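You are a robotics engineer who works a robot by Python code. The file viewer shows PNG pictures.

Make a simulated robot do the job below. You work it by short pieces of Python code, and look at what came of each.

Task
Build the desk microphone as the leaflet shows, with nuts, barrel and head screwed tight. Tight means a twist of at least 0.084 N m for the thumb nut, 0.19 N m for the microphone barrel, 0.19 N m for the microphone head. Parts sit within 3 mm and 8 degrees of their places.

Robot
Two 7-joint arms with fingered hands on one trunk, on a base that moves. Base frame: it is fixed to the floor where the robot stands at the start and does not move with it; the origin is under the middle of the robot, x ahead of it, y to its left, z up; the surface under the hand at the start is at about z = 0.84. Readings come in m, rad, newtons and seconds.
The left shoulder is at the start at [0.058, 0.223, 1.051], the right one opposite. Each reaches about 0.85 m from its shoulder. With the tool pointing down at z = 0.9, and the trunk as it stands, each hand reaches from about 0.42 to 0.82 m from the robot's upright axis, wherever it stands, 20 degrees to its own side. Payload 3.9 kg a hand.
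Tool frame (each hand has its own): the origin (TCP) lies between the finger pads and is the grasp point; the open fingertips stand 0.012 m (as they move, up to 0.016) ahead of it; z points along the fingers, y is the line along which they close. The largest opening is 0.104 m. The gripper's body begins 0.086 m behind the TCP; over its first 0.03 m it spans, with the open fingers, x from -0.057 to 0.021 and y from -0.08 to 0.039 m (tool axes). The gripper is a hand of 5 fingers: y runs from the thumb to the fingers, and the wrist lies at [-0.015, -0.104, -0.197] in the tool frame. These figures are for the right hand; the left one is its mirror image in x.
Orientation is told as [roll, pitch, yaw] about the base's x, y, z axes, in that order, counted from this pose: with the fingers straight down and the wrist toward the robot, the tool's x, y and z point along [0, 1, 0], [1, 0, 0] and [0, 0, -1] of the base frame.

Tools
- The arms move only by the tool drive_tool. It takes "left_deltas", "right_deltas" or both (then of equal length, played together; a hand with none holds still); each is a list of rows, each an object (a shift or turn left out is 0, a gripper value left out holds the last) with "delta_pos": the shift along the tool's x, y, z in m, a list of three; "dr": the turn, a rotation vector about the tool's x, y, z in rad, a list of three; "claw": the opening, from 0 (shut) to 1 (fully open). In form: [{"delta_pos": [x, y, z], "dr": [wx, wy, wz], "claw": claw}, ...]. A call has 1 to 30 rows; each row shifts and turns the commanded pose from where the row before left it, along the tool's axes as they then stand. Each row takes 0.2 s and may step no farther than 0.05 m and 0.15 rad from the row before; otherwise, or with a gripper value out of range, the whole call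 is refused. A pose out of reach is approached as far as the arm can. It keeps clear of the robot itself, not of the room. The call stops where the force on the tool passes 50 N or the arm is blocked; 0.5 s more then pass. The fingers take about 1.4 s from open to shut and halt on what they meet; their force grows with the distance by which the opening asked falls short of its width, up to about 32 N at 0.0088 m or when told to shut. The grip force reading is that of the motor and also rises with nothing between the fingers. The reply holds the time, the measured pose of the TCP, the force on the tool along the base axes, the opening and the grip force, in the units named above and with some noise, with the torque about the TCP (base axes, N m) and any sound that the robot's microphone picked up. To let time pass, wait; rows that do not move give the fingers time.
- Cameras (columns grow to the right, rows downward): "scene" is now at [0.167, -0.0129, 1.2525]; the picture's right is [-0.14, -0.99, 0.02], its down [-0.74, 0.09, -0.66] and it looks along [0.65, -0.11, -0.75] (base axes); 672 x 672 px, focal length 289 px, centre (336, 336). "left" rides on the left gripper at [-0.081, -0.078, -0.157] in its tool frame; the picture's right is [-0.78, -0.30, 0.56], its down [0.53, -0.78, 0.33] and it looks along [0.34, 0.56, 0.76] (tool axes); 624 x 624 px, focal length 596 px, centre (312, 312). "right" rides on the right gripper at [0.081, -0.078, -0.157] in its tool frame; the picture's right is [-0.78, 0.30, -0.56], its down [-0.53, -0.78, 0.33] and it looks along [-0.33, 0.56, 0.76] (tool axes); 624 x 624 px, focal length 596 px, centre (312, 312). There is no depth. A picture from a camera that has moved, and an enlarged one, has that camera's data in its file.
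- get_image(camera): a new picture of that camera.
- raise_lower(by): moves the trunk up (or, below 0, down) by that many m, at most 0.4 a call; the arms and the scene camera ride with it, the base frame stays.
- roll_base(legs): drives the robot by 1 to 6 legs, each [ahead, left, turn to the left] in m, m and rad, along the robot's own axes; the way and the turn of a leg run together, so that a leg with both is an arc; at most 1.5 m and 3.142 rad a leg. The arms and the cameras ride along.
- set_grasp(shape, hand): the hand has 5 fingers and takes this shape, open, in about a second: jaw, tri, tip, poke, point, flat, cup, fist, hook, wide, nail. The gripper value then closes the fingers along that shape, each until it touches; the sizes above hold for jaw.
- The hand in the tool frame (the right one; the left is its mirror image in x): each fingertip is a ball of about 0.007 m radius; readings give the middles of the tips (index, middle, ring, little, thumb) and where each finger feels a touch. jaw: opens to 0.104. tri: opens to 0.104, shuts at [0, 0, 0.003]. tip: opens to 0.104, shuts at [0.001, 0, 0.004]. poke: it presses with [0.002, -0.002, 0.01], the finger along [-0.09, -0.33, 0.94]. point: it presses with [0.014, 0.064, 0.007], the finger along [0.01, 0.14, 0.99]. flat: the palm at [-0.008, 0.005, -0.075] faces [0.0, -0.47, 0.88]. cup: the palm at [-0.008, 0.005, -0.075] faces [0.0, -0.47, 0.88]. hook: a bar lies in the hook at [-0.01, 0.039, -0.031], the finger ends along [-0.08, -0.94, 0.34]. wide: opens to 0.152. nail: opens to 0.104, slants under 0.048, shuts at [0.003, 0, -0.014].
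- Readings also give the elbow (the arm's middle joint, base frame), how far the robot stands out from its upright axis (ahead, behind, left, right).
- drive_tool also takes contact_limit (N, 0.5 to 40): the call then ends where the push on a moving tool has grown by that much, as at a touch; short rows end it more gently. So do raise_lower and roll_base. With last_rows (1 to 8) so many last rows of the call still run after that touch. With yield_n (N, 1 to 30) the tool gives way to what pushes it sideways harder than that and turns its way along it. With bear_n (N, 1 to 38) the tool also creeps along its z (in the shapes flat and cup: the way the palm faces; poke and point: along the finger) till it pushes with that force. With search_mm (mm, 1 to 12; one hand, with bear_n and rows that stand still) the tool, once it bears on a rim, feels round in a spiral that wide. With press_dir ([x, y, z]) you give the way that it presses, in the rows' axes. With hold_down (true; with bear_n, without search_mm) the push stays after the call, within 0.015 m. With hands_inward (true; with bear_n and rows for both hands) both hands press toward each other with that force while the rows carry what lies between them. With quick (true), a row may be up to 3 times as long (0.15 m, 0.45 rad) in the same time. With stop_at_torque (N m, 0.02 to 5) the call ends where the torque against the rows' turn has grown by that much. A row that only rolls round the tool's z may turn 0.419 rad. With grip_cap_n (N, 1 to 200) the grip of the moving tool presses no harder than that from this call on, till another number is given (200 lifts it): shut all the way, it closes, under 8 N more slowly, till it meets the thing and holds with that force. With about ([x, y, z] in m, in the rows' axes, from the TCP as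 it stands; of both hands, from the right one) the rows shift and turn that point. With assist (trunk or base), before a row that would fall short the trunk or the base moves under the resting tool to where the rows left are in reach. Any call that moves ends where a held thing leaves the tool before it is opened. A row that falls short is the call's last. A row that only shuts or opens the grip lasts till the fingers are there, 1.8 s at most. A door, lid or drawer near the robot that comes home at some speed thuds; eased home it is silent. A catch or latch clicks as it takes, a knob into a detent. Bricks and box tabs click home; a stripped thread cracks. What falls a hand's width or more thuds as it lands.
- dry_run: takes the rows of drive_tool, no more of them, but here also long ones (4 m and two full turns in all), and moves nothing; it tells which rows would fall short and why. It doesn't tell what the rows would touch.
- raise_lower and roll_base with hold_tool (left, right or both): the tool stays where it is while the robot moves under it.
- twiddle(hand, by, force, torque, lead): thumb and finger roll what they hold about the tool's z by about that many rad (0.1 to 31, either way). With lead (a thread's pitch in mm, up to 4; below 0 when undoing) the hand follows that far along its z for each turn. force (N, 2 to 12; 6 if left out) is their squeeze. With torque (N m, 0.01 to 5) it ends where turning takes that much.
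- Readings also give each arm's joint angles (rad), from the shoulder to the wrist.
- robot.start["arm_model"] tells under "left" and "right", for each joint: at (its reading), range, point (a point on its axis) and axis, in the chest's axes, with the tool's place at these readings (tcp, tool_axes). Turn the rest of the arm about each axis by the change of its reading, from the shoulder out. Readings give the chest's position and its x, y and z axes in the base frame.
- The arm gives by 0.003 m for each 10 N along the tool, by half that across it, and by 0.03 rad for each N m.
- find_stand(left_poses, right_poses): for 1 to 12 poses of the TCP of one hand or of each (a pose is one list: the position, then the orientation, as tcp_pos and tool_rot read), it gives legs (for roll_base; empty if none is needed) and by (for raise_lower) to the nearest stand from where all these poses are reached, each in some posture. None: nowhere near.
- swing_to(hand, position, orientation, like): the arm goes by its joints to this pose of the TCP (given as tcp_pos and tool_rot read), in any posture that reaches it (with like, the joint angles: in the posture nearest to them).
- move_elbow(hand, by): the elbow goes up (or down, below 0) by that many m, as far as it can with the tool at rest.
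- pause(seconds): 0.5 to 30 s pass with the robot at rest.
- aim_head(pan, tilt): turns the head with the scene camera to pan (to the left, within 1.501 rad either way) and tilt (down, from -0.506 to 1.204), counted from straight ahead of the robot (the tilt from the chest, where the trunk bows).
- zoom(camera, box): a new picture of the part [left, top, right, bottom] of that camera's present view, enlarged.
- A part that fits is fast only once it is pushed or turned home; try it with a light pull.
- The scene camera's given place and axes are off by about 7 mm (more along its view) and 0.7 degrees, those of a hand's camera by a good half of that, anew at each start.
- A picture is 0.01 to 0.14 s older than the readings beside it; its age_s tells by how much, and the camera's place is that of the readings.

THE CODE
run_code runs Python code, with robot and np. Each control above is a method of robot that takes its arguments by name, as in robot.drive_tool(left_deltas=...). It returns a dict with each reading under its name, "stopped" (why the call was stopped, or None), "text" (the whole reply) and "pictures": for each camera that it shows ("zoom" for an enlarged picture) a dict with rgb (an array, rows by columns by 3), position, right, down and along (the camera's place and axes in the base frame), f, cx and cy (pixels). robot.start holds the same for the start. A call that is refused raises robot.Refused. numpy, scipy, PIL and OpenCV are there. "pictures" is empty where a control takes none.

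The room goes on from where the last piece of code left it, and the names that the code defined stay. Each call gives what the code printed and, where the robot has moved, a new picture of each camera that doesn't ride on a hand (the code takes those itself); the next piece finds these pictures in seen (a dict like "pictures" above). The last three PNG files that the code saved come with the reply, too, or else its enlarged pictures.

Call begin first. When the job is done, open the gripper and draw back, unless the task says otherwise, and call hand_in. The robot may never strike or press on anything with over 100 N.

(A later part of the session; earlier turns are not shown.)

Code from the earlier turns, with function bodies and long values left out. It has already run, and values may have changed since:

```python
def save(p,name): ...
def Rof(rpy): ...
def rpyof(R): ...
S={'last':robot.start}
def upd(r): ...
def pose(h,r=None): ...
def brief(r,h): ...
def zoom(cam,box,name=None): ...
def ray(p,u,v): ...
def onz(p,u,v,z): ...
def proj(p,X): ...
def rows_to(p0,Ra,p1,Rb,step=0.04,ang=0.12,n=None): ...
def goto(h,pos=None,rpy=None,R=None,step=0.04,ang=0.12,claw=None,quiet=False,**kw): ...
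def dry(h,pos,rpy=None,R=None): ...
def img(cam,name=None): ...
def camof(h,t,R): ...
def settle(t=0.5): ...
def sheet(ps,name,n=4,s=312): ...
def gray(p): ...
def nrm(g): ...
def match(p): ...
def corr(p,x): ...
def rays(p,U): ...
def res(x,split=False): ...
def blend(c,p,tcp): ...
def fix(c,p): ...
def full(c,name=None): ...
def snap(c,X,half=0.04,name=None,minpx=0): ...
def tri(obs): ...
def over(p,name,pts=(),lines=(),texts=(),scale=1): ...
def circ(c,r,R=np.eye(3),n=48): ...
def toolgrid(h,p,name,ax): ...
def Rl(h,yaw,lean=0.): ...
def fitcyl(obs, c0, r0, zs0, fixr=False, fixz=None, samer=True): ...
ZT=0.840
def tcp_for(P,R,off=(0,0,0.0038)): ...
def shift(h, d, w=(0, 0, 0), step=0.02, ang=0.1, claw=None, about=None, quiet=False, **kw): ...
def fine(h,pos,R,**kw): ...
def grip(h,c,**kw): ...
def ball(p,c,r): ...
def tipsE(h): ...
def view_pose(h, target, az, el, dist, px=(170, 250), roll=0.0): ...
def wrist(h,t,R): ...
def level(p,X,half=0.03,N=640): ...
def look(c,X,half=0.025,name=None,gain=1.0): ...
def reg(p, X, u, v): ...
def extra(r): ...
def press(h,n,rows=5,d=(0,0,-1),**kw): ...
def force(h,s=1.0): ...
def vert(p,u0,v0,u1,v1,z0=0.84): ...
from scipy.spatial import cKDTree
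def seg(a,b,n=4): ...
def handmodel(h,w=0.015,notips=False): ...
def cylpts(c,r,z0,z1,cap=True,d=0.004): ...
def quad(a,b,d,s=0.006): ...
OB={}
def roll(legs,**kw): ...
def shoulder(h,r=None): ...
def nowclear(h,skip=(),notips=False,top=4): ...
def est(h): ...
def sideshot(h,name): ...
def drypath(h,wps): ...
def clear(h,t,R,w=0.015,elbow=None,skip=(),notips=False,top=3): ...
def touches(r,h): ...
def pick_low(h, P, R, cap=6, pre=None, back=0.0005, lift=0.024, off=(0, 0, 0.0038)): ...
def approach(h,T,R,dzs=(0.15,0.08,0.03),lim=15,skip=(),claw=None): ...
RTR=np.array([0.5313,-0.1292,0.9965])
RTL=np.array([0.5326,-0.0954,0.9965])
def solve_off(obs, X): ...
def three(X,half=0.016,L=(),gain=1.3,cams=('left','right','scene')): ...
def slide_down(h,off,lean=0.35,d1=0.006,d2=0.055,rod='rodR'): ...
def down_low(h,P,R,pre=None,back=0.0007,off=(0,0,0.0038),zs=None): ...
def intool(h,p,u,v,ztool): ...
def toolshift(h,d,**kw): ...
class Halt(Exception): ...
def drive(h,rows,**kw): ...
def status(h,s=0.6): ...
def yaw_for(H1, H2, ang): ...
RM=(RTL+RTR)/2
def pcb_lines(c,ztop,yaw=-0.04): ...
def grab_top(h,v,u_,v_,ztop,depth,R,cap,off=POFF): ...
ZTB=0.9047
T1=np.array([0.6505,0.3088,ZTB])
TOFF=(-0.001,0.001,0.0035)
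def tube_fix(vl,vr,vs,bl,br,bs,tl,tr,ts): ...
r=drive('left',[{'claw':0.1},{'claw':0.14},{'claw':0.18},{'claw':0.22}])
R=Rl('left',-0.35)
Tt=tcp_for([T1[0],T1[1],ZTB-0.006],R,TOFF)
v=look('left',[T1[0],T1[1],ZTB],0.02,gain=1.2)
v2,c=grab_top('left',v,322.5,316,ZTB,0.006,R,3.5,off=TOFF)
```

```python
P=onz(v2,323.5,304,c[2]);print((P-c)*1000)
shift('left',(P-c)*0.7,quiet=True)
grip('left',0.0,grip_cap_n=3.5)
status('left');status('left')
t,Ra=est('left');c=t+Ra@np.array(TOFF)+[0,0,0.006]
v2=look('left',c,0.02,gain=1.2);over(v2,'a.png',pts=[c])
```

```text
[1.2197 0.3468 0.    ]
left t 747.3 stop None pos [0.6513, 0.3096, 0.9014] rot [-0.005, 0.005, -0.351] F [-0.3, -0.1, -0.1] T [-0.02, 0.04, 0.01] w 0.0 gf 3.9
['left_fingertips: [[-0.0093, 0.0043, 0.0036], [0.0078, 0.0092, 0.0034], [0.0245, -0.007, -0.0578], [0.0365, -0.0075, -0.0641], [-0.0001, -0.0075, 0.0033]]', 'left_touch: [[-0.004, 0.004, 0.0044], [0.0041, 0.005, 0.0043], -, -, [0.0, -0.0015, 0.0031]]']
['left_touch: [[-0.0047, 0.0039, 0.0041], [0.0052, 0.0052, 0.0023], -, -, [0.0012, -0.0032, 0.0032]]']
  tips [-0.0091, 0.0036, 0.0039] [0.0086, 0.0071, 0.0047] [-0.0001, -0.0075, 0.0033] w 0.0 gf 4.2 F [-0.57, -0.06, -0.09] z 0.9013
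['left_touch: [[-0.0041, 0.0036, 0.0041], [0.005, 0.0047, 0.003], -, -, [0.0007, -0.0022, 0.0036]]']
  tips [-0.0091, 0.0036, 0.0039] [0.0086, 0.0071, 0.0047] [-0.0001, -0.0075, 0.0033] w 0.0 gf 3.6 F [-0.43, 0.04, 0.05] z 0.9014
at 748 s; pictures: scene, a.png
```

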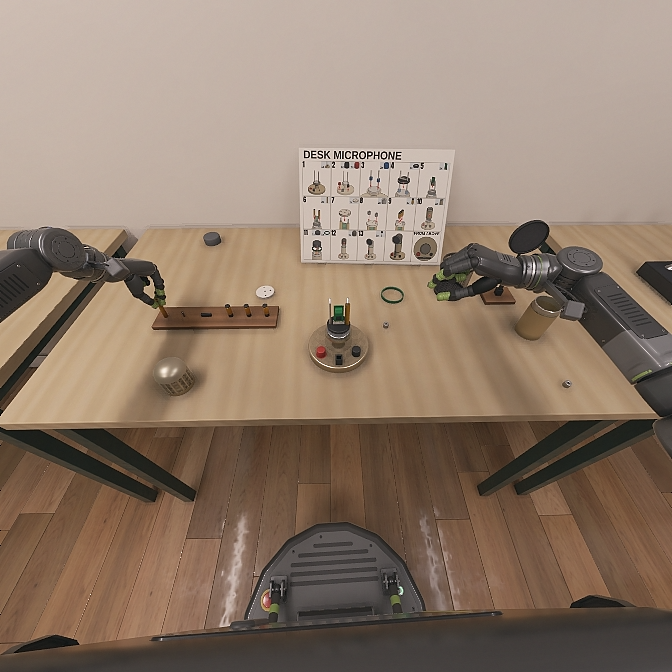

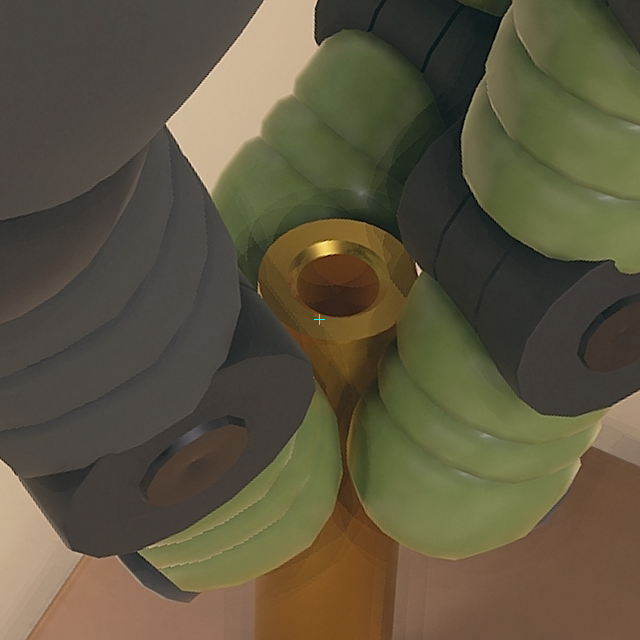

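```python
r=shift('left',[0,0,0.03],step=0.004,contact_limit=3);status('left')
r=shift('left',[0,0,0.135],step=0.025);status('left')
R=Rl('left',-0.35)
Tt=tcp_for([RTL[0],RTL[1],RTL[2]+0.014+0.048],R,TOFF);print(Tt)
goto('left',[0.58,0.08,1.07],R=R,step=0.03,quiet=True)
goto('left',Tt,R=R,step=0.025);status('left')
X=RTL+np.array([0,0,0.03])
vl,vr,vs=three(X,0.045)
```

```text
left t 750.4 stop None pos [0.6498, 0.3103, 0.9314] rot [-0.005, 0.005, -0.351] F [0.5, 0.3, -1.0] T [-0.03, -0.02, 0.0] w 0.0 gf 3.3
['left_touch: [[-0.0044, 0.0046, 0.0029], [0.006, 0.0052, 0.0034], -, -, [0.001, -0.0022, 0.0026]]']
  tips [-0.0091, 0.0036, 0.0039] [0.0086, 0.0091, 0.0038] [0.0008, -0.009, 0.0032] w 0.0 gf 3.8 F [0.08, 0.08, -0.56] z 0.9311
left t 752.6 stop None pos [0.6487, 0.3085, 1.0659] rot [-0.005, 0.005, -0.351] F [0.0, -0.5, 1.0] T [0.0, 0.02, 0.04] w 0.0 gf 2.9
['left_touch: [[-0.0037, 0.0041, 0.0029], [0.0044, 0.0053, 0.0028], -, -, [0.0014, -0.002, 0.003]]']
  tips [-0.0091, 0.0036, 0.0039] [0.0087, 0.0081, 0.0028] [0.0003, -0.008, 0.0023] w 0.0 gf 3.0 F [0.17, 0.53, -0.55] z 1.0657
[ 0.532  -0.0941  1.062 ]
left t 757.6 stop None pos [0.5313, -0.0937, 1.0617] rot [0.0, -0.003, -0.348] F [0.1, -0.8, 0.8] T [0.0, -0.04, -0.01] w 0.0 gf 3.3
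['left_touch: [[-0.0038, 0.0035, 0.0031], [0.0053, 0.0047, 0.0029], -, -, [0.001, -0.0016, 0.0026]]']
  tips [-0.0084, 0.0025, 0.0039] [0.0093, 0.0086, 0.0045] [0.0011, -0.0076, 0.0033] w 0.0 gf 3.0 F [-0.32, 0.15, -0.02] z 1.0617
at 759 s; pictures: scene, a.png, b.png, c.png
```

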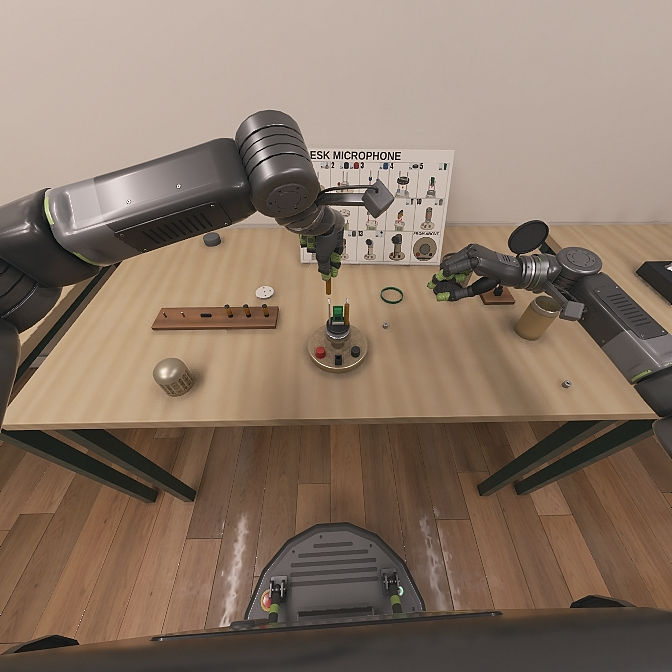

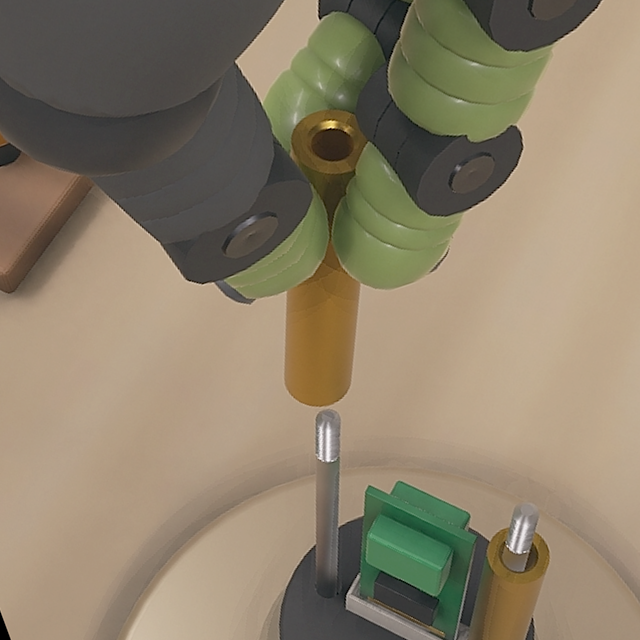

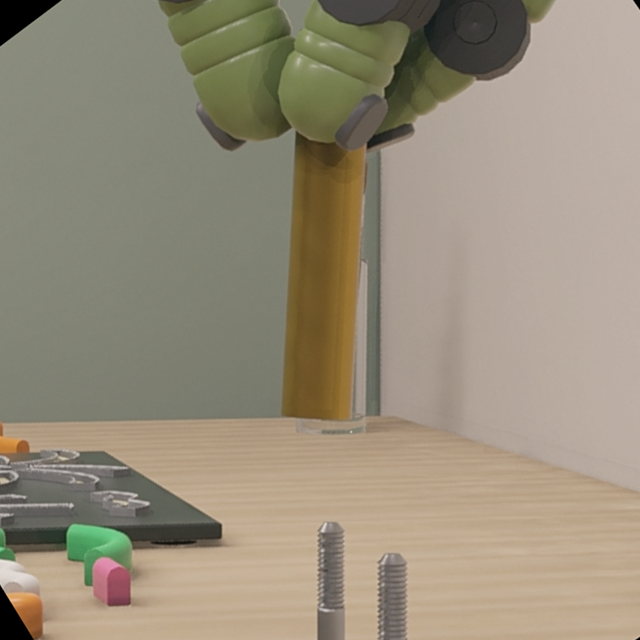

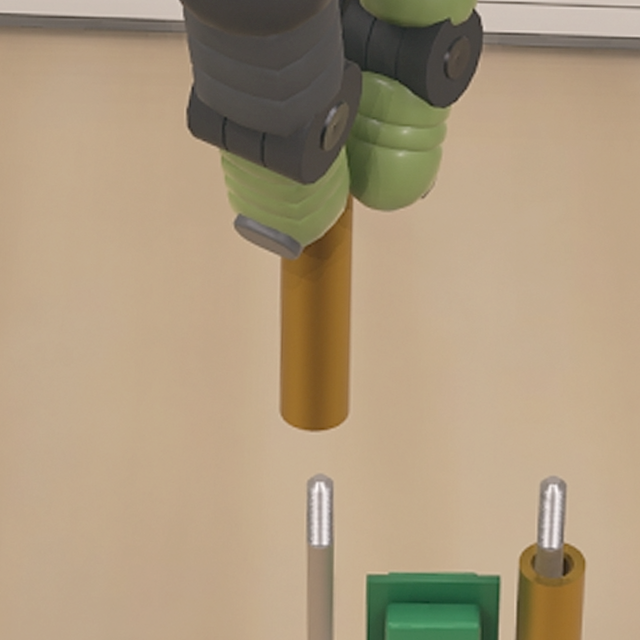

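```python
def tilt_from(obs):
    # obs: (view, du per unit of true height) -> tilt vector xy
    A=np.array([v['right'][:2] for v,_ in obs]);b=np.array([s for _,s in obs]);x=np.linalg.lstsq(A,b,rcond=None)[0];print('tilt',x,A@x-b);return x
tl=tilt_from([(vr,0.047),(vs,0.011)])
B,e=tri([(vr,317,417),(vs,314.5,415)]);print(B,e)
off=solve_off([(vr,317-331),(vs,314.5-320),(vl,317.5-327.5)],RTL)
w=np.cross([tl[0],tl[1],1],[0,0,1])
shift('left',[-off[0],-off[1],-0.0105],w,about=B,step=0.004,ang=0.03)
vl,vr,vs=three(RTL+[0,0,0.015],0.03)
```

```text
tilt [ 0.0454 -0.0122] [ 0. -0.]
[ 0.5314 -0.0947  1.0117] [1.4 1.4]
offset mm [-1.82  0.85] resid [-0.   -0.01  0.01]
left t 760.6 stop None pos [0.5328, -0.0929, 1.0502] rot [0.008, -0.047, -0.352] F [0.5, -0.5, -0.1] T [-0.01, 0.03, -0.03] w 0.0 gf 2.5
at 761 s; pictures: scene, a.png, b.png, c.png
```

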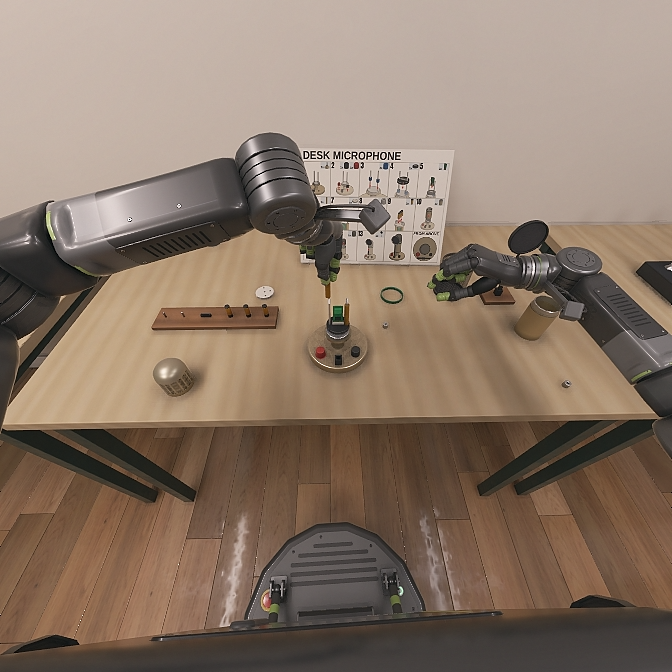

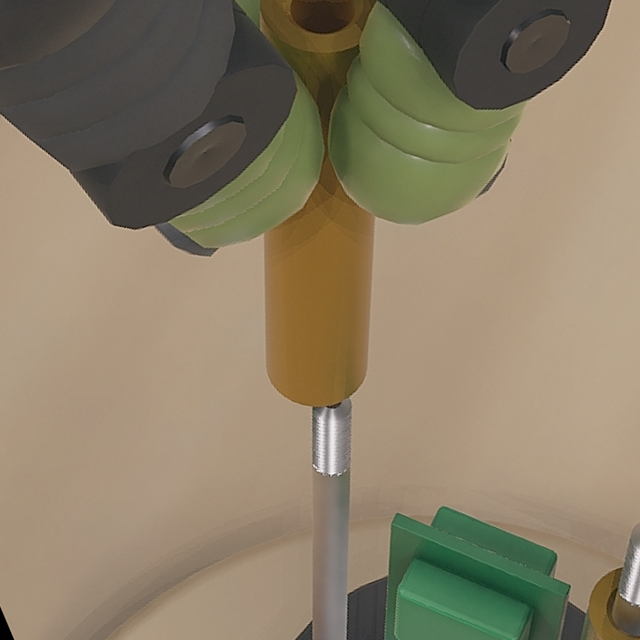

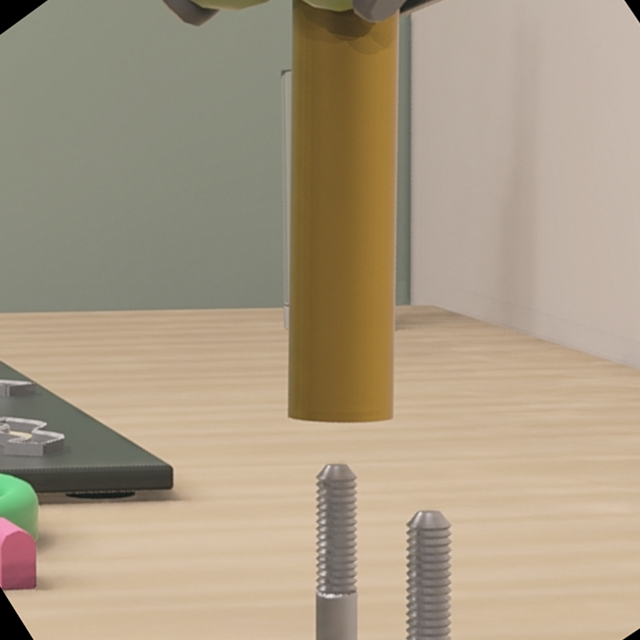

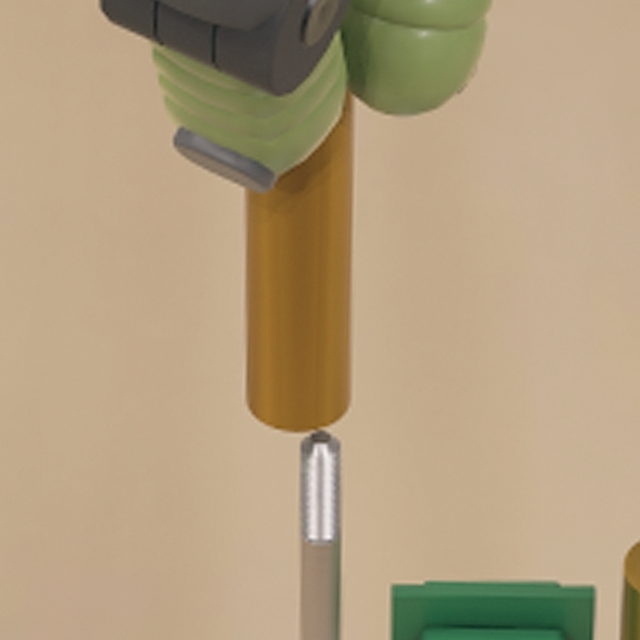

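```python
off=solve_off([(vr,340.5-336.5),(vs,298.5-320.5),(vl,317-332)],RTL)
shift('left',[-off[0],-off[1],-0.002],step=0.003)
vl,vr,vs=three(RTL,0.016)
```

```text
offset mm [0.98 2.06] resid [ 0.01  0.01 -0.02]
left t 761.8 stop None pos [0.5306, -0.0962, 1.0487] rot [0.008, -0.046, -0.349] F [0.0, 0.2, 0.0] T [-0.05, 0.03, -0.03] w 0.0 gf 2.6
at 762 s; pictures: scene, a.png, b.png, c.png
```

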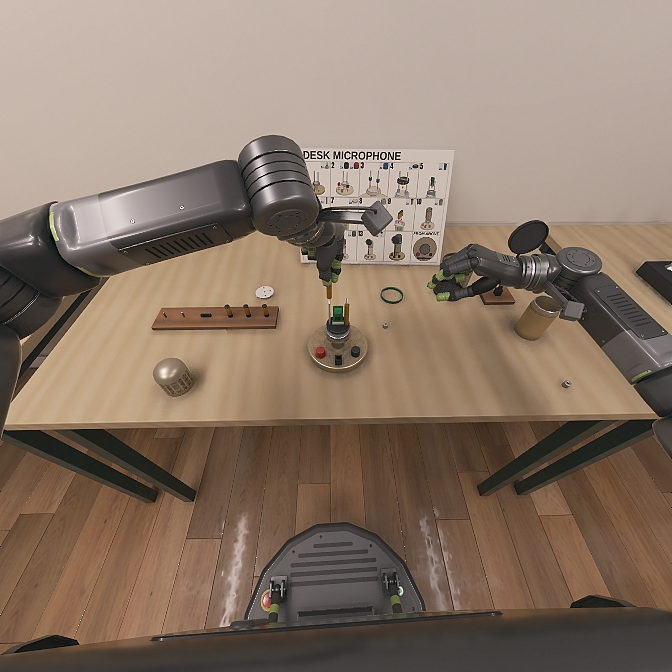

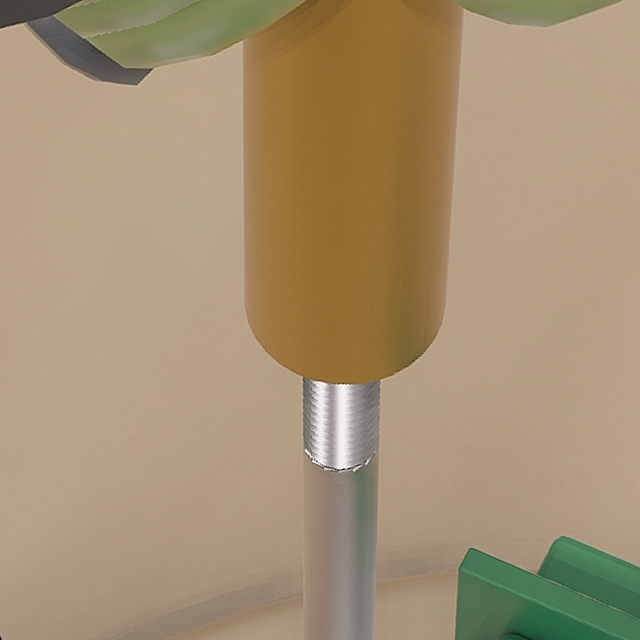

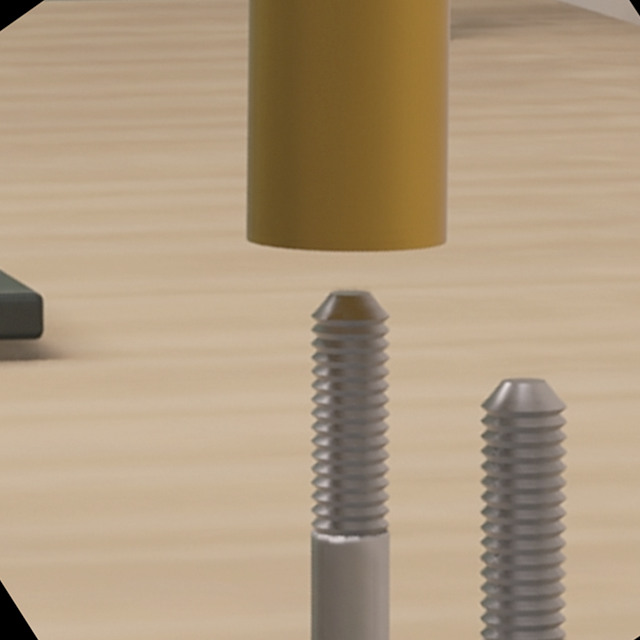

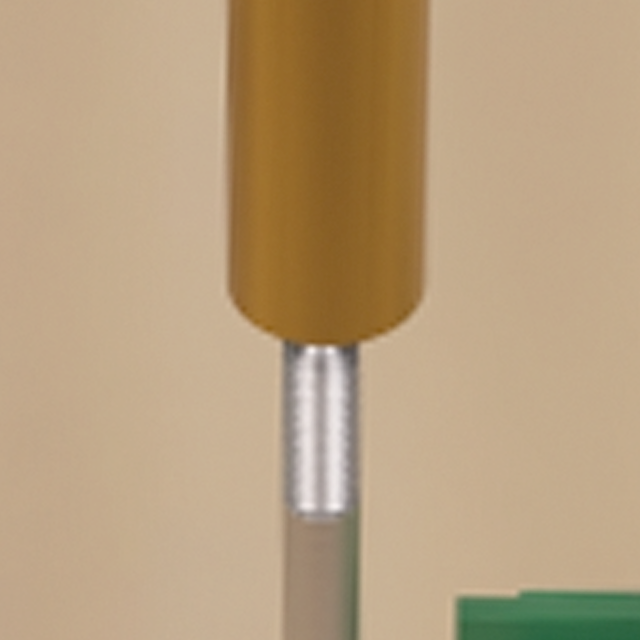

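```python
off=solve_off([(vr,346.5-350.5),(vs,327-320.5),(vl,345.5-341.5)],RTL)
shift('left',[-off[0],-off[1],-0.001],step=0.003,quiet=True)
r=shift('left',[0,0,-0.014],step=0.002,contact_limit=2.5)
force('left')
if not r['stopped']:
    r=shift('left',[0,0.0004,-0.038],step=0.004,contact_limit=2.5);force('left')
vl,vr,vs=three(RTL+[0,0,-0.03],0.05)
def tipclear(h,dzs,keys=('pcb',)):
    r=settle();t,R=est(h);tips=t+np.array(r[h+'_fingertips'])@R.T
    for dz in dzs: print(dz,[(cKDTree(OB[k]).query(tips-[0,0,dz])[0]*1000-7).round(1) for k in keys])
tipclear('left',[0,0.003,0.006,0.009])
```

```text
offset mm [-0.29 -0.33] resid [ 0.01  0.01 -0.02]
left t 764.7 stop None pos [0.5309, -0.0943, 1.0327] rot [0.006, -0.048, -0.349] F [-0.2, -0.3, 0.4] T [-0.02, 0.0, 0.0] w 0.0 gf 3.2
F [-0.2, -0.07, -0.26] pos [0.5309, -0.0945, 1.0328]
left t 768.1 stop None pos [0.5309, -0.0948, 0.995] rot [0.008, -0.046, -0.348] F [-0.5, -0.4, 0.5] T [0.01, -0.03, -0.02] w 0.0 gf 2.8
F [-0.14, -0.07, -0.26] pos [0.5309, -0.0947, 0.9953]
0 [array([ 8.4, 15.3, 79.4, 88.8, 13.5])]
0.003 [array([ 5.5, 13.4, 76.7, 86.2, 11.4])]
0.006 [array([ 2.5, 11.8, 73.9, 83.6,  9.5])]
0.009 [array([-0.4, 10. , 71.2, 81. ,  8. ])]
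at 770 s; pictures: scene, a.png, b.png, c.png
```

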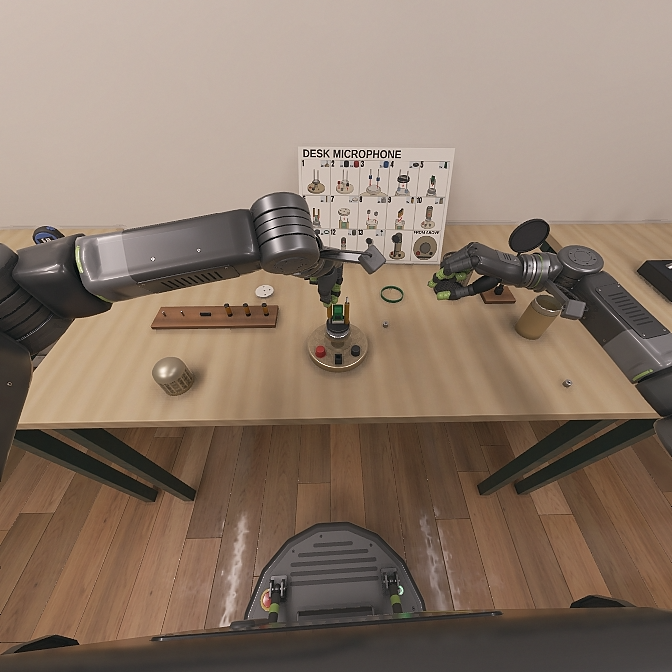

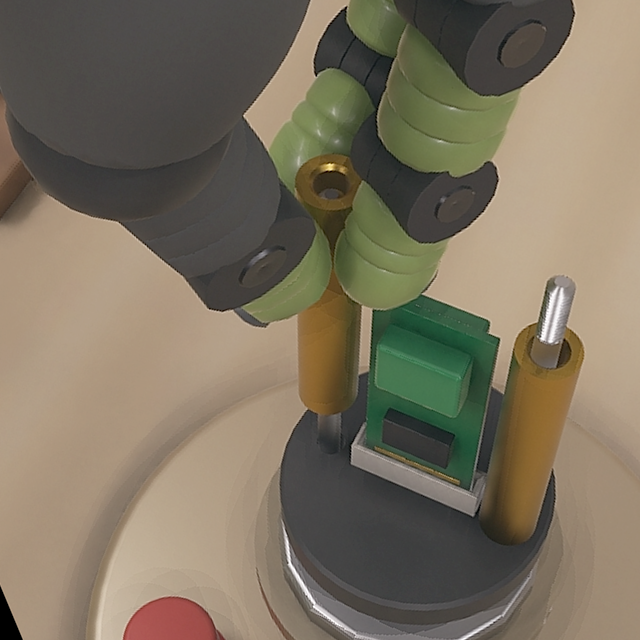

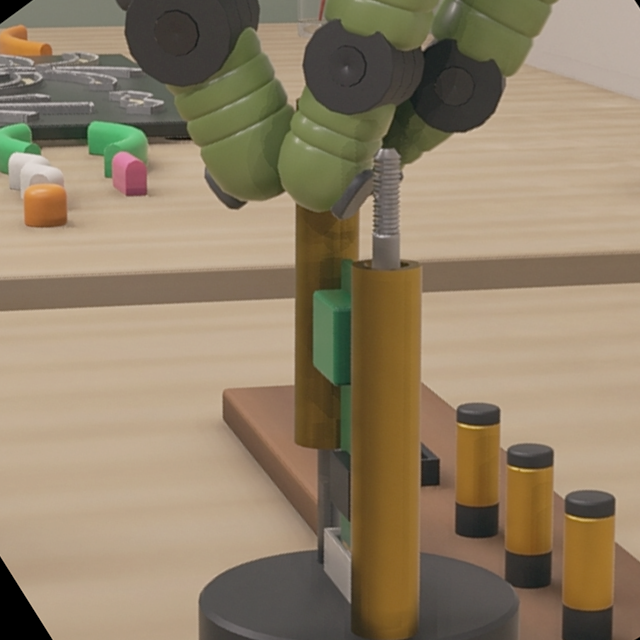

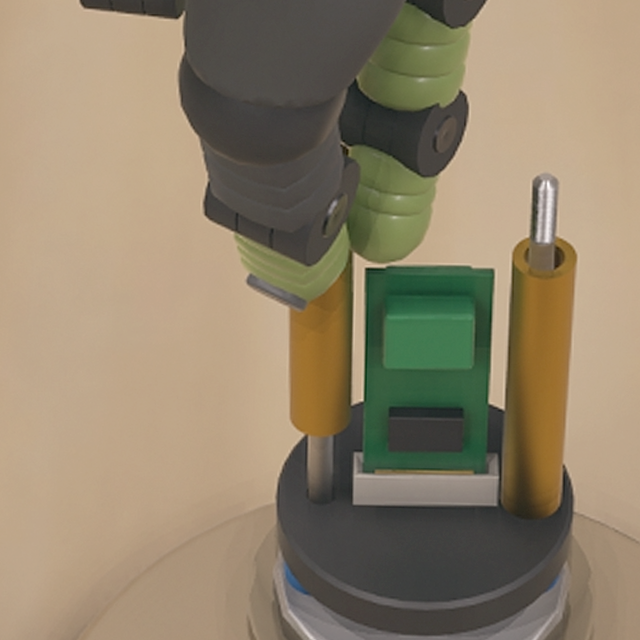

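```python
r=shift('left',[0,0.0006,-0.0042],step=0.002,contact_limit=2.5)
force('left',0.5)
r=drive('left',[{'claw':0.1},{'claw':0.14},{'claw':0.18},{'claw':0.22}]);extra(r)
shift('left',[0,0,0.045],step=0.01)
vl,vr,vs=three(RM+[0,0,-0.04],0.045)
```

```text
left t 771.2 stop None pos [0.5306, -0.0932, 0.9912] rot [0.007, -0.05, -0.349] F [-0.5, -1.0, 0.5] T [-0.03, 0.01, 0.03] w 0.0 gf 3.1
F [-0.25, -0.72, -0.18] pos [0.5306, -0.0932, 0.991]
left t 775.3 stop None pos [0.531, -0.0924, 1.0351] rot [0.008, -0.047, -0.351] F [0.5, 0.2, 0.6] T [-0.02, 0.0, 0.01] w 0.022 gf 0.0
at 776 s; pictures: scene, a.png, b.png, c.png
```

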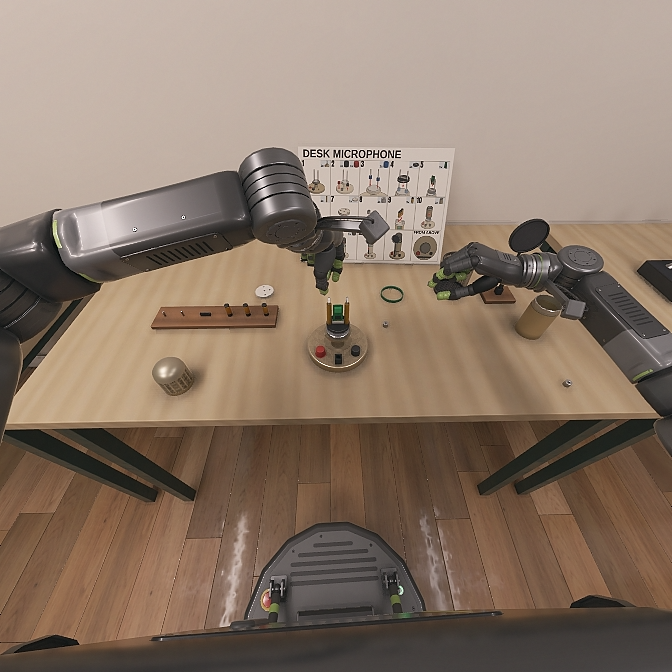

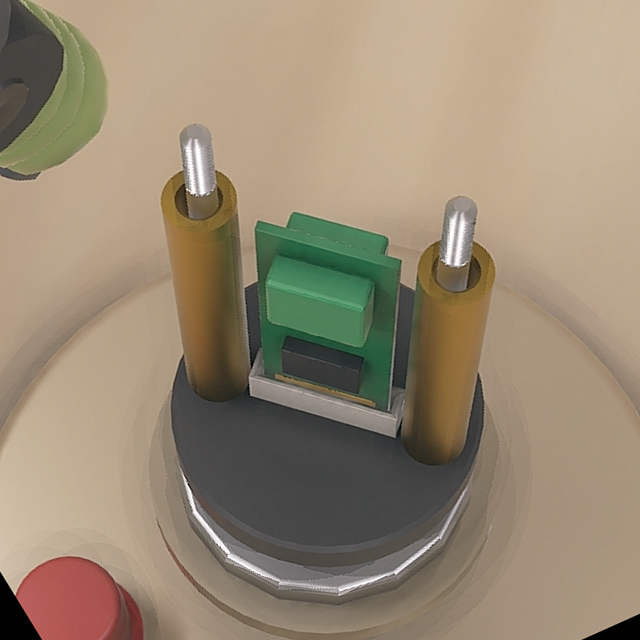

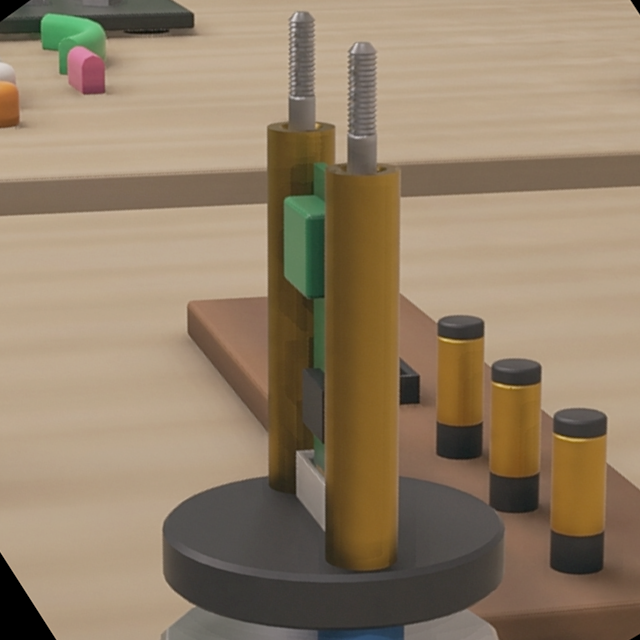

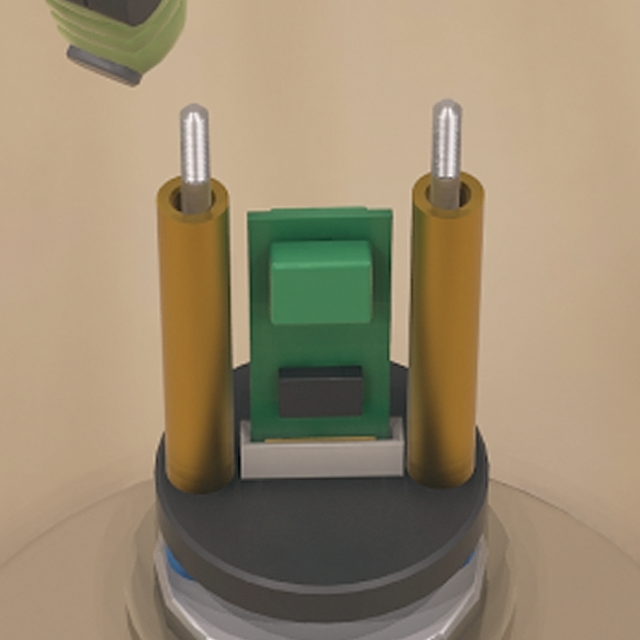

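```python
OB['tubeL']=cylpts([RTL[0],RTL[1]],0.005,0.926,0.980) if False else OB['rodL']
del OB['tubeL']
shift('left',[0,0,0.04],step=0.03,quiet=True)
PL=np.array([0.74,0.075,ZT+0.006])
R=Rl('left',-0.3)
goto('left',[0.66,0.06,1.06],R=R,quiet=True)
approach('left',PL,R,dzs=(0.15,0.09),claw=0.65)
settle()
v=look('left',PL,0.04,'a.png',gain=1.0)
z=robot.zoom(camera='scene',box=[300,195,380,235])
```

```text
left clear [(111, 'rack'), (165, 'leaflet'), (182, 'head')] upper arm (175, 'head') elbow [0.3619 0.2323 1.1605]
left clear [(63, 'rack'), (139, 'leaflet'), (152, 'head')] upper arm (145, 'head') elbow [0.3588 0.2324 1.1274]
left t 780.3 stop None pos [0.7404, 0.0761, 0.9351] rot [-0.002, 0.0, -0.299] F [0.6, -0.2, -0.4] T [0.0, 0.0, 0.01] w 0.0673 gf 0.0
at 781 s; pictures: scene, a.png
```

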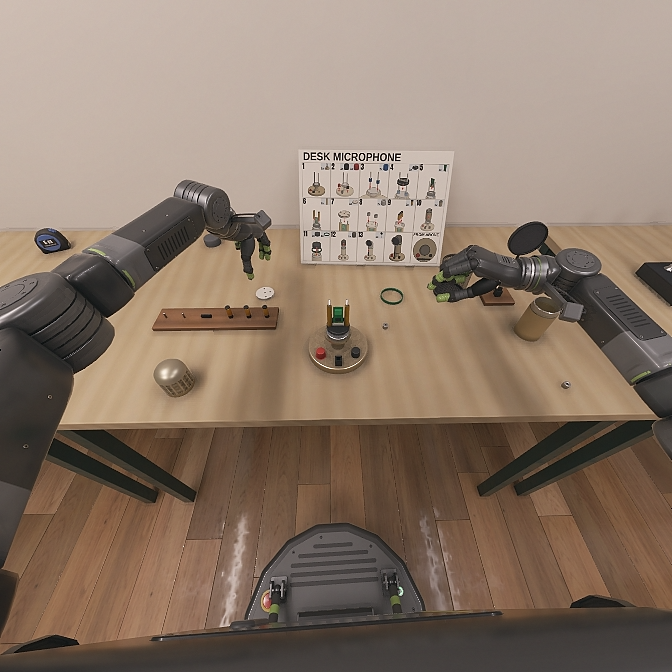

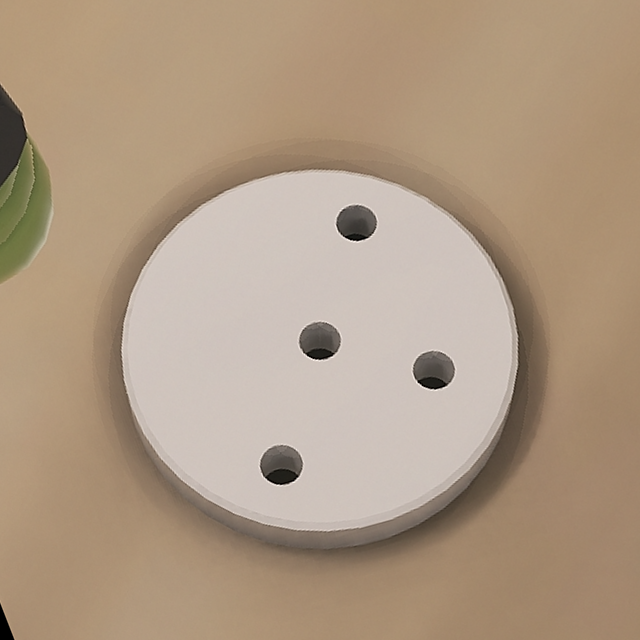

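```python
from PIL import Image
ims=[]
for box in [[326,196,362,232],[358,196,394,232],[386,196,422,232]]:
    z=robot.zoom(camera='scene',box=box)['pictures']['zoom'];ims.append(z['rgb'])
    print(z['rgb'].shape)
Image.fromarray(np.hstack(ims).astype(np.uint8)).save('a.png')
H=[onz(v,*p,ZT+0.007) for p in [(356,222),(281,464),(320,340),(433.5,369)]]
for h_ in H: print(h_)
print(np.linalg.norm(H[0]-H[1]),np.linalg.norm(H[3]-H[2]),np.arctan2(*(H[3]-H[2])[1::-1]),np.arctan2(*(H[1]-H[0])[1::-1]))
import glob;print(glob.glob('*.png'))
```

```text
(672, 672, 3)
(672, 672, 3)
(672, 672, 3)
[0.7538 0.0775 0.847 ]
[0.7205 0.0696 0.847 ]
[0.7372 0.0734 0.847 ]
[0.7406 0.0593 0.847 ]
0.03425559970639616 0.014524705951921702 -1.337272349467161 -2.9086989015518347
['a.png', 'c.png', 'b.png']
at 781 s; pictures: none, as the robot has not moved
```

```python
for im,n in zip(ims,'abc'): save({'rgb':im},n+'.png')
```

```text
at 781 s; pictures: a.png, b.png, c.png
```

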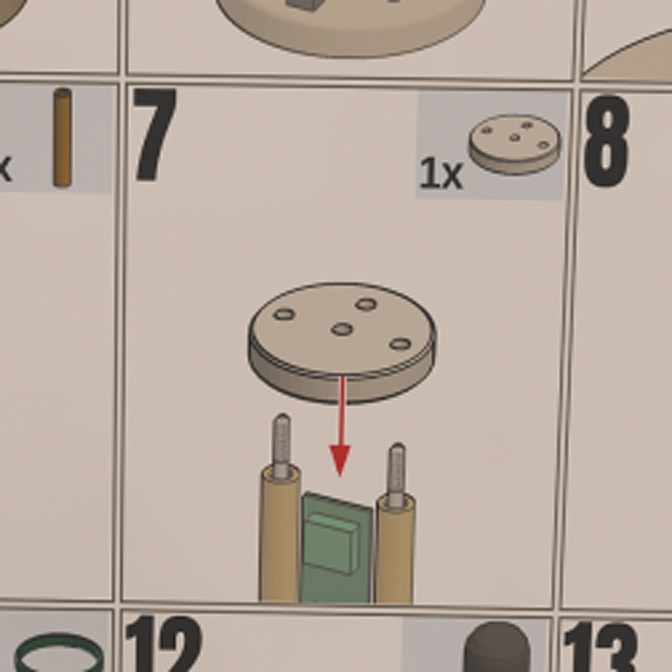

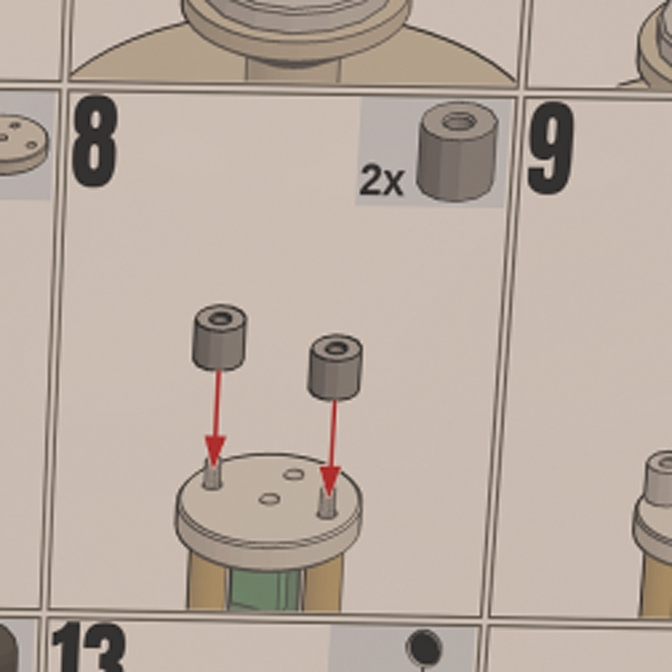

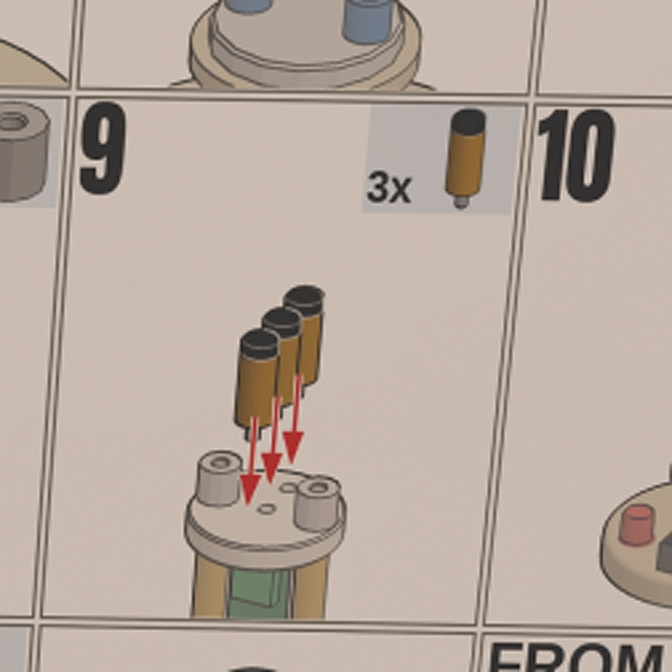

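```python
PL=H[2].copy()
for yaw in [-1.0,-1.3,-1.6]:
    R=Rl('left',yaw);T=tcp_for([PL[0],PL[1],ZT+0.008],R)
    t,Ra=pose('left')
    r=robot.dry_run(left_deltas=rows_to(t,Ra,T,R,0.05,0.15));print(yaw,r['text'][:400]);print(clear('left',T,R,0.065))
```

```text
-1.0 left hand would fall short: row 4, 5 (row 4: the arm is stretched; short by 0.01 m and 0.087 rad; the last pose is in reach with the trunk moved by -0.2 m; with assist the robot looks for a place from which the rows are in reach)
left fingertips at the last pose, as now bent (base frame): [[0.751, 0.034, 0.847], [0.765, 0.043, 0.847], [0.754, 0.092, 0.907], [0.763, 0.099, 0.913], [0.714, 0.108, 0.
[(17, 'rack'), (115, 'leaflet'), (171, 'head')]
-1.3 left hand would fall short: row 4, 5, 6, 7 (row 4: the arm is stretched; short by 0.007 m and 0.087 rad; the last pose is in reach with the trunk moved by -0.15 m; with assist the robot looks for a place from which the rows are in reach)
left fingertips at the last pose, as now bent (base frame): [[0.739, 0.031, 0.847], [0.755, 0.036, 0.847], [0.759, 0.086, 0.907], [0.769, 0.09, 0.913], [0.725, 0.
[(29, 'rack'), (113, 'leaflet'), (163, 'head')]
-1.6 left hand would fall short: row 4, 5, 6, 7, 8, 9 (row 4: the arm is stretched; short by 0.005 m and 0.087 rad; the last pose is in reach with the trunk moved by -0.25 m; with assist the robot looks for a place from which the rows are in reach)
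left fingertips at the last pose, as now bent (base frame): [[0.726, 0.032, 0.847], [0.743, 0.032, 0.847], [0.762, 0.079, 0.907], [0.773, 0.08, 0.913], [0.7
[(42, 'rack'), (110, 'leaflet'), (171, 'head')]
at 781 s; pictures: scene
```

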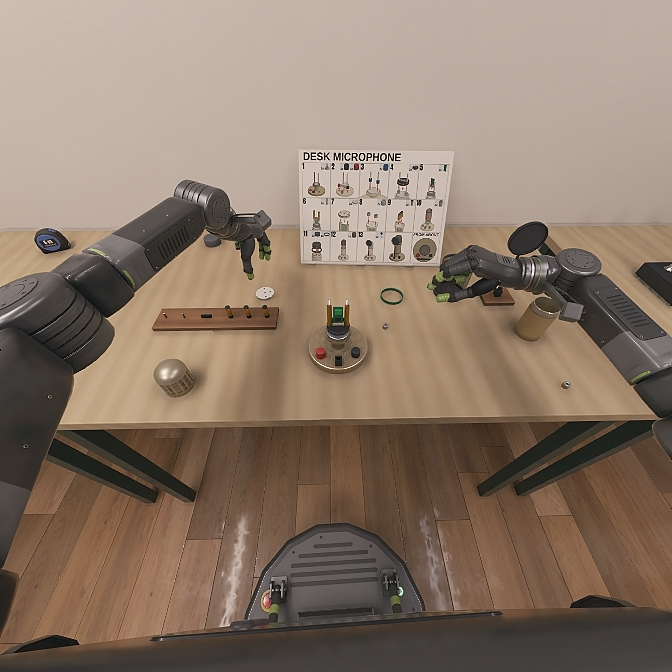

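```python
nowclear('right');print(wrist('right',*pose('right')))
roll([[0.10,0,0]],hold_tool='both')
nowclear('right');nowclear('left')
R=Rl('left',-1.6);T=tcp_for([PL[0],PL[1],ZT+0.008],R)
drypath('left',[(T+[0,0,0.09],R),(T,R)])
print(S['last']['left_joint angles'],S['last']['right_joint angles'])
```

```text
right clear [(70, 'barrel'), (105, 'pop'), (144, 'cup'), (151, 'rodR')] upper arm (262, 'barrel') elbow [ 0.2141 -0.5487  1.032 ]
[ 0.5179 -0.5215  1.048 ]
None [0.1218, -0.0813, -0.009] [0.691, 0.38, 0.476, 0.594] [0.4144, 0.3256, 1.1236] [0.2226, -0.6002, 1.0487]
right clear [(70, 'barrel'), (105, 'pop'), (145, 'cup'), (151, 'rodR')] upper arm (259, 'barrel') elbow [ 0.2226 -0.6002  1.0487]
left clear [(62, 'rack'), (140, 'leaflet'), (150, 'head'), (157, 'rodL')] upper arm (143, 'head') elbow [0.4144 0.3256 1.1236]
every row is in reach
[1.482, 0.651, -1.438, 1.452, 1.115, -1.044, 0.586] [0.557, 1.171, -0.56, 1.7, 2.707, -1.066, -1.489]
at 783 s; pictures: scene
```

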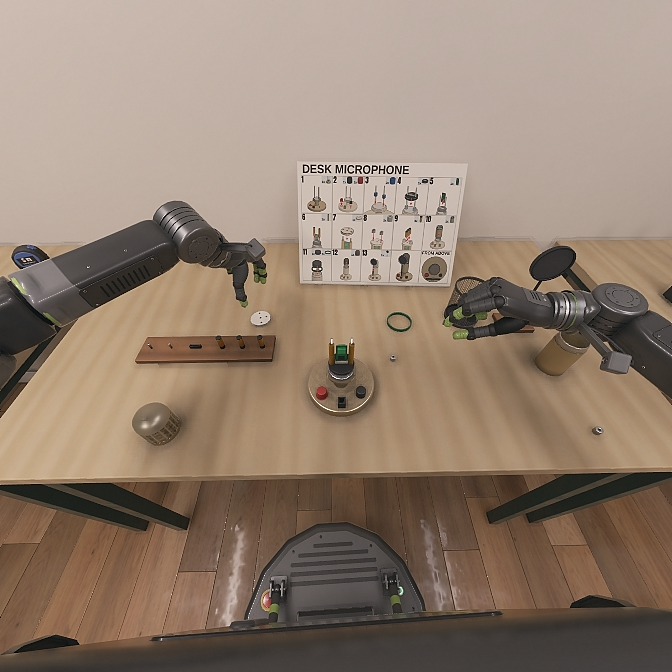

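```python
approach('left',T,R,dzs=(0.09,0.03))
settle()
v=look('left',PL,0.04,'a.png',gain=1.0)
over(v,'a.png',pts=H)
```

```text
left clear [(93, 'rack'), (135, 'head'), (151, 'leaflet')] upper arm (128, 'head') elbow [0.4589 0.2385 1.1231]
left clear [(49, 'rack'), (106, 'head'), (124, 'leaflet')] upper arm (99, 'head') elbow [0.4539 0.2309 1.0935]
left t 787.3 stop None pos [0.7374, 0.0746, 0.8821] rot [0.005, 0.006, -1.6] F [-0.5, 0.0, -0.9] T [-0.05, -0.01, 0.0] w 0.0673 gf 0.0
at 788 s; pictures: scene, a.png
```

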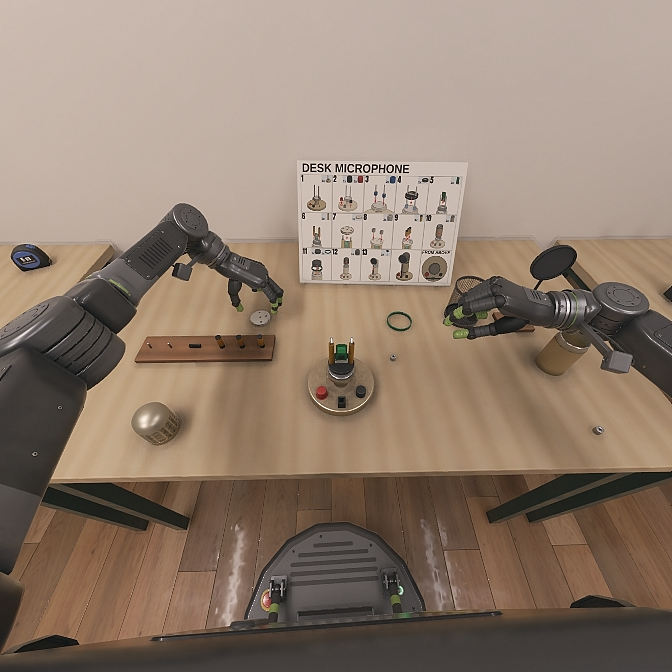

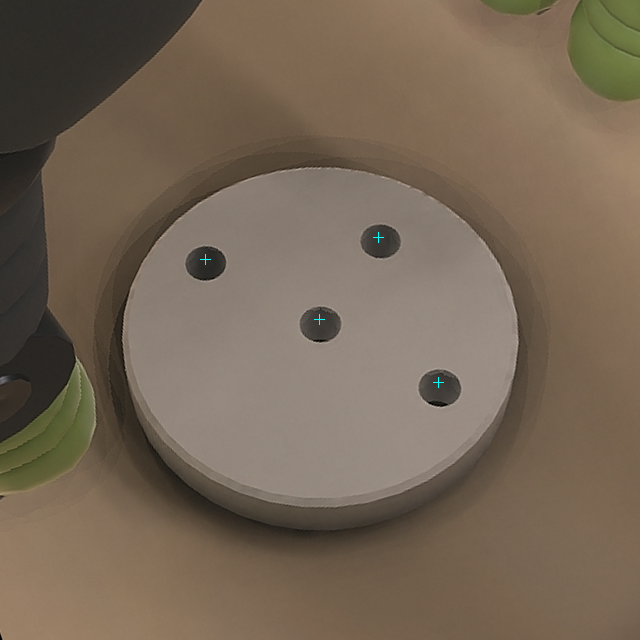

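```python
P=onz(v,320.5,324,ZT+0.007);print(P)
down_low('left',P,R,pre=0.58)
press('left',4,rows=4)
grip('left',0.0,grip_cap_n=3.5,bear_n=4)
status('left')
r=shift('left',[0,0,0.008],step=0.002,quiet=True);status('left')
t,Ra=est('left')
v=look('left',t+Ra@np.array([0,0,0.004]),0.04,'a.png',gain=1.1)
```

```text
[0.7367 0.0738 0.847 ]
left t 790.9 stop stopped in row 6 (left hand): the force on the tool changed by as much as was asked; the commanded pose now lies on the row's line, as far along as the tool got pos [0.7366, 0.0745, 0.8525] rot [-0.005, -0.001, -1.601] F [-0.7, -0.4, 0.8] T [-0.04, -0.01, 0.0] w 0.0604 gf 0.1
['left_touch: [-, [0.0128, 0.0372, 0.0113], -, -, -]']
F [0.35, 0.0, 1.19] pos [0.738, 0.0735, 0.8541]
left t 793.4 stop None pos [0.7371, 0.074, 0.853] rot [-0.004, -0.006, -1.602] F [-1.9, 0.2, 5.6] T [-0.12, -0.02, -0.01] w 0.0601 gf 0.0
  mean [-0.6, 0.12, 3.2]
left t 794.2 stop None pos [0.7372, 0.0745, 0.8532] rot [-0.004, -0.004, -1.6] F [-0.4, 0.4, 3.3] T [0.08, 0.01, -0.02] w 0.048 gf 0.0
['left_fingertips: [[-0.0089, 0.0273, 0.0046], [0.009, 0.0305, 0.0039], [0.0248, -0.0068, -0.0554], [0.037, -0.0075, -0.0612], [0.0002, -0.0342, 0.0024]]', 'left_touch: [[-0.0063, 0.0223, 0.0046], [0.0127, 0.0276, 0.0127], -, -, [-0.0033, -0.0367, 0.0116]]']
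['left_touch: [[-0.0099, 0.0257, 0.0091], [0.0057, 0.0206, 0.0044], -, -, [-0.002, -0.0303, 0.0059]]']
  tips [-0.0087, 0.0276, 0.0037] [0.0077, 0.0266, 0.0039] [-0.0008, -0.0333, 0.0032] w 0.0436 gf 3.6 F [0.0, -0.34, 3.53] z 0.8531
['left_touch: [[-0.0061, 0.0213, 0.0048], [0.0062, 0.0207, 0.0042], -, -, [0.0, -0.0264, 0.0043]]']
  tips [-0.0087, 0.0276, 0.0037] [0.0077, 0.0266, 0.0039] [-0.0008, -0.0333, 0.0032] w 0.0426 gf 3.7 F [-0.17, 0.07, -0.32] z 0.8575
at 797 s; pictures: scene, a.png
```

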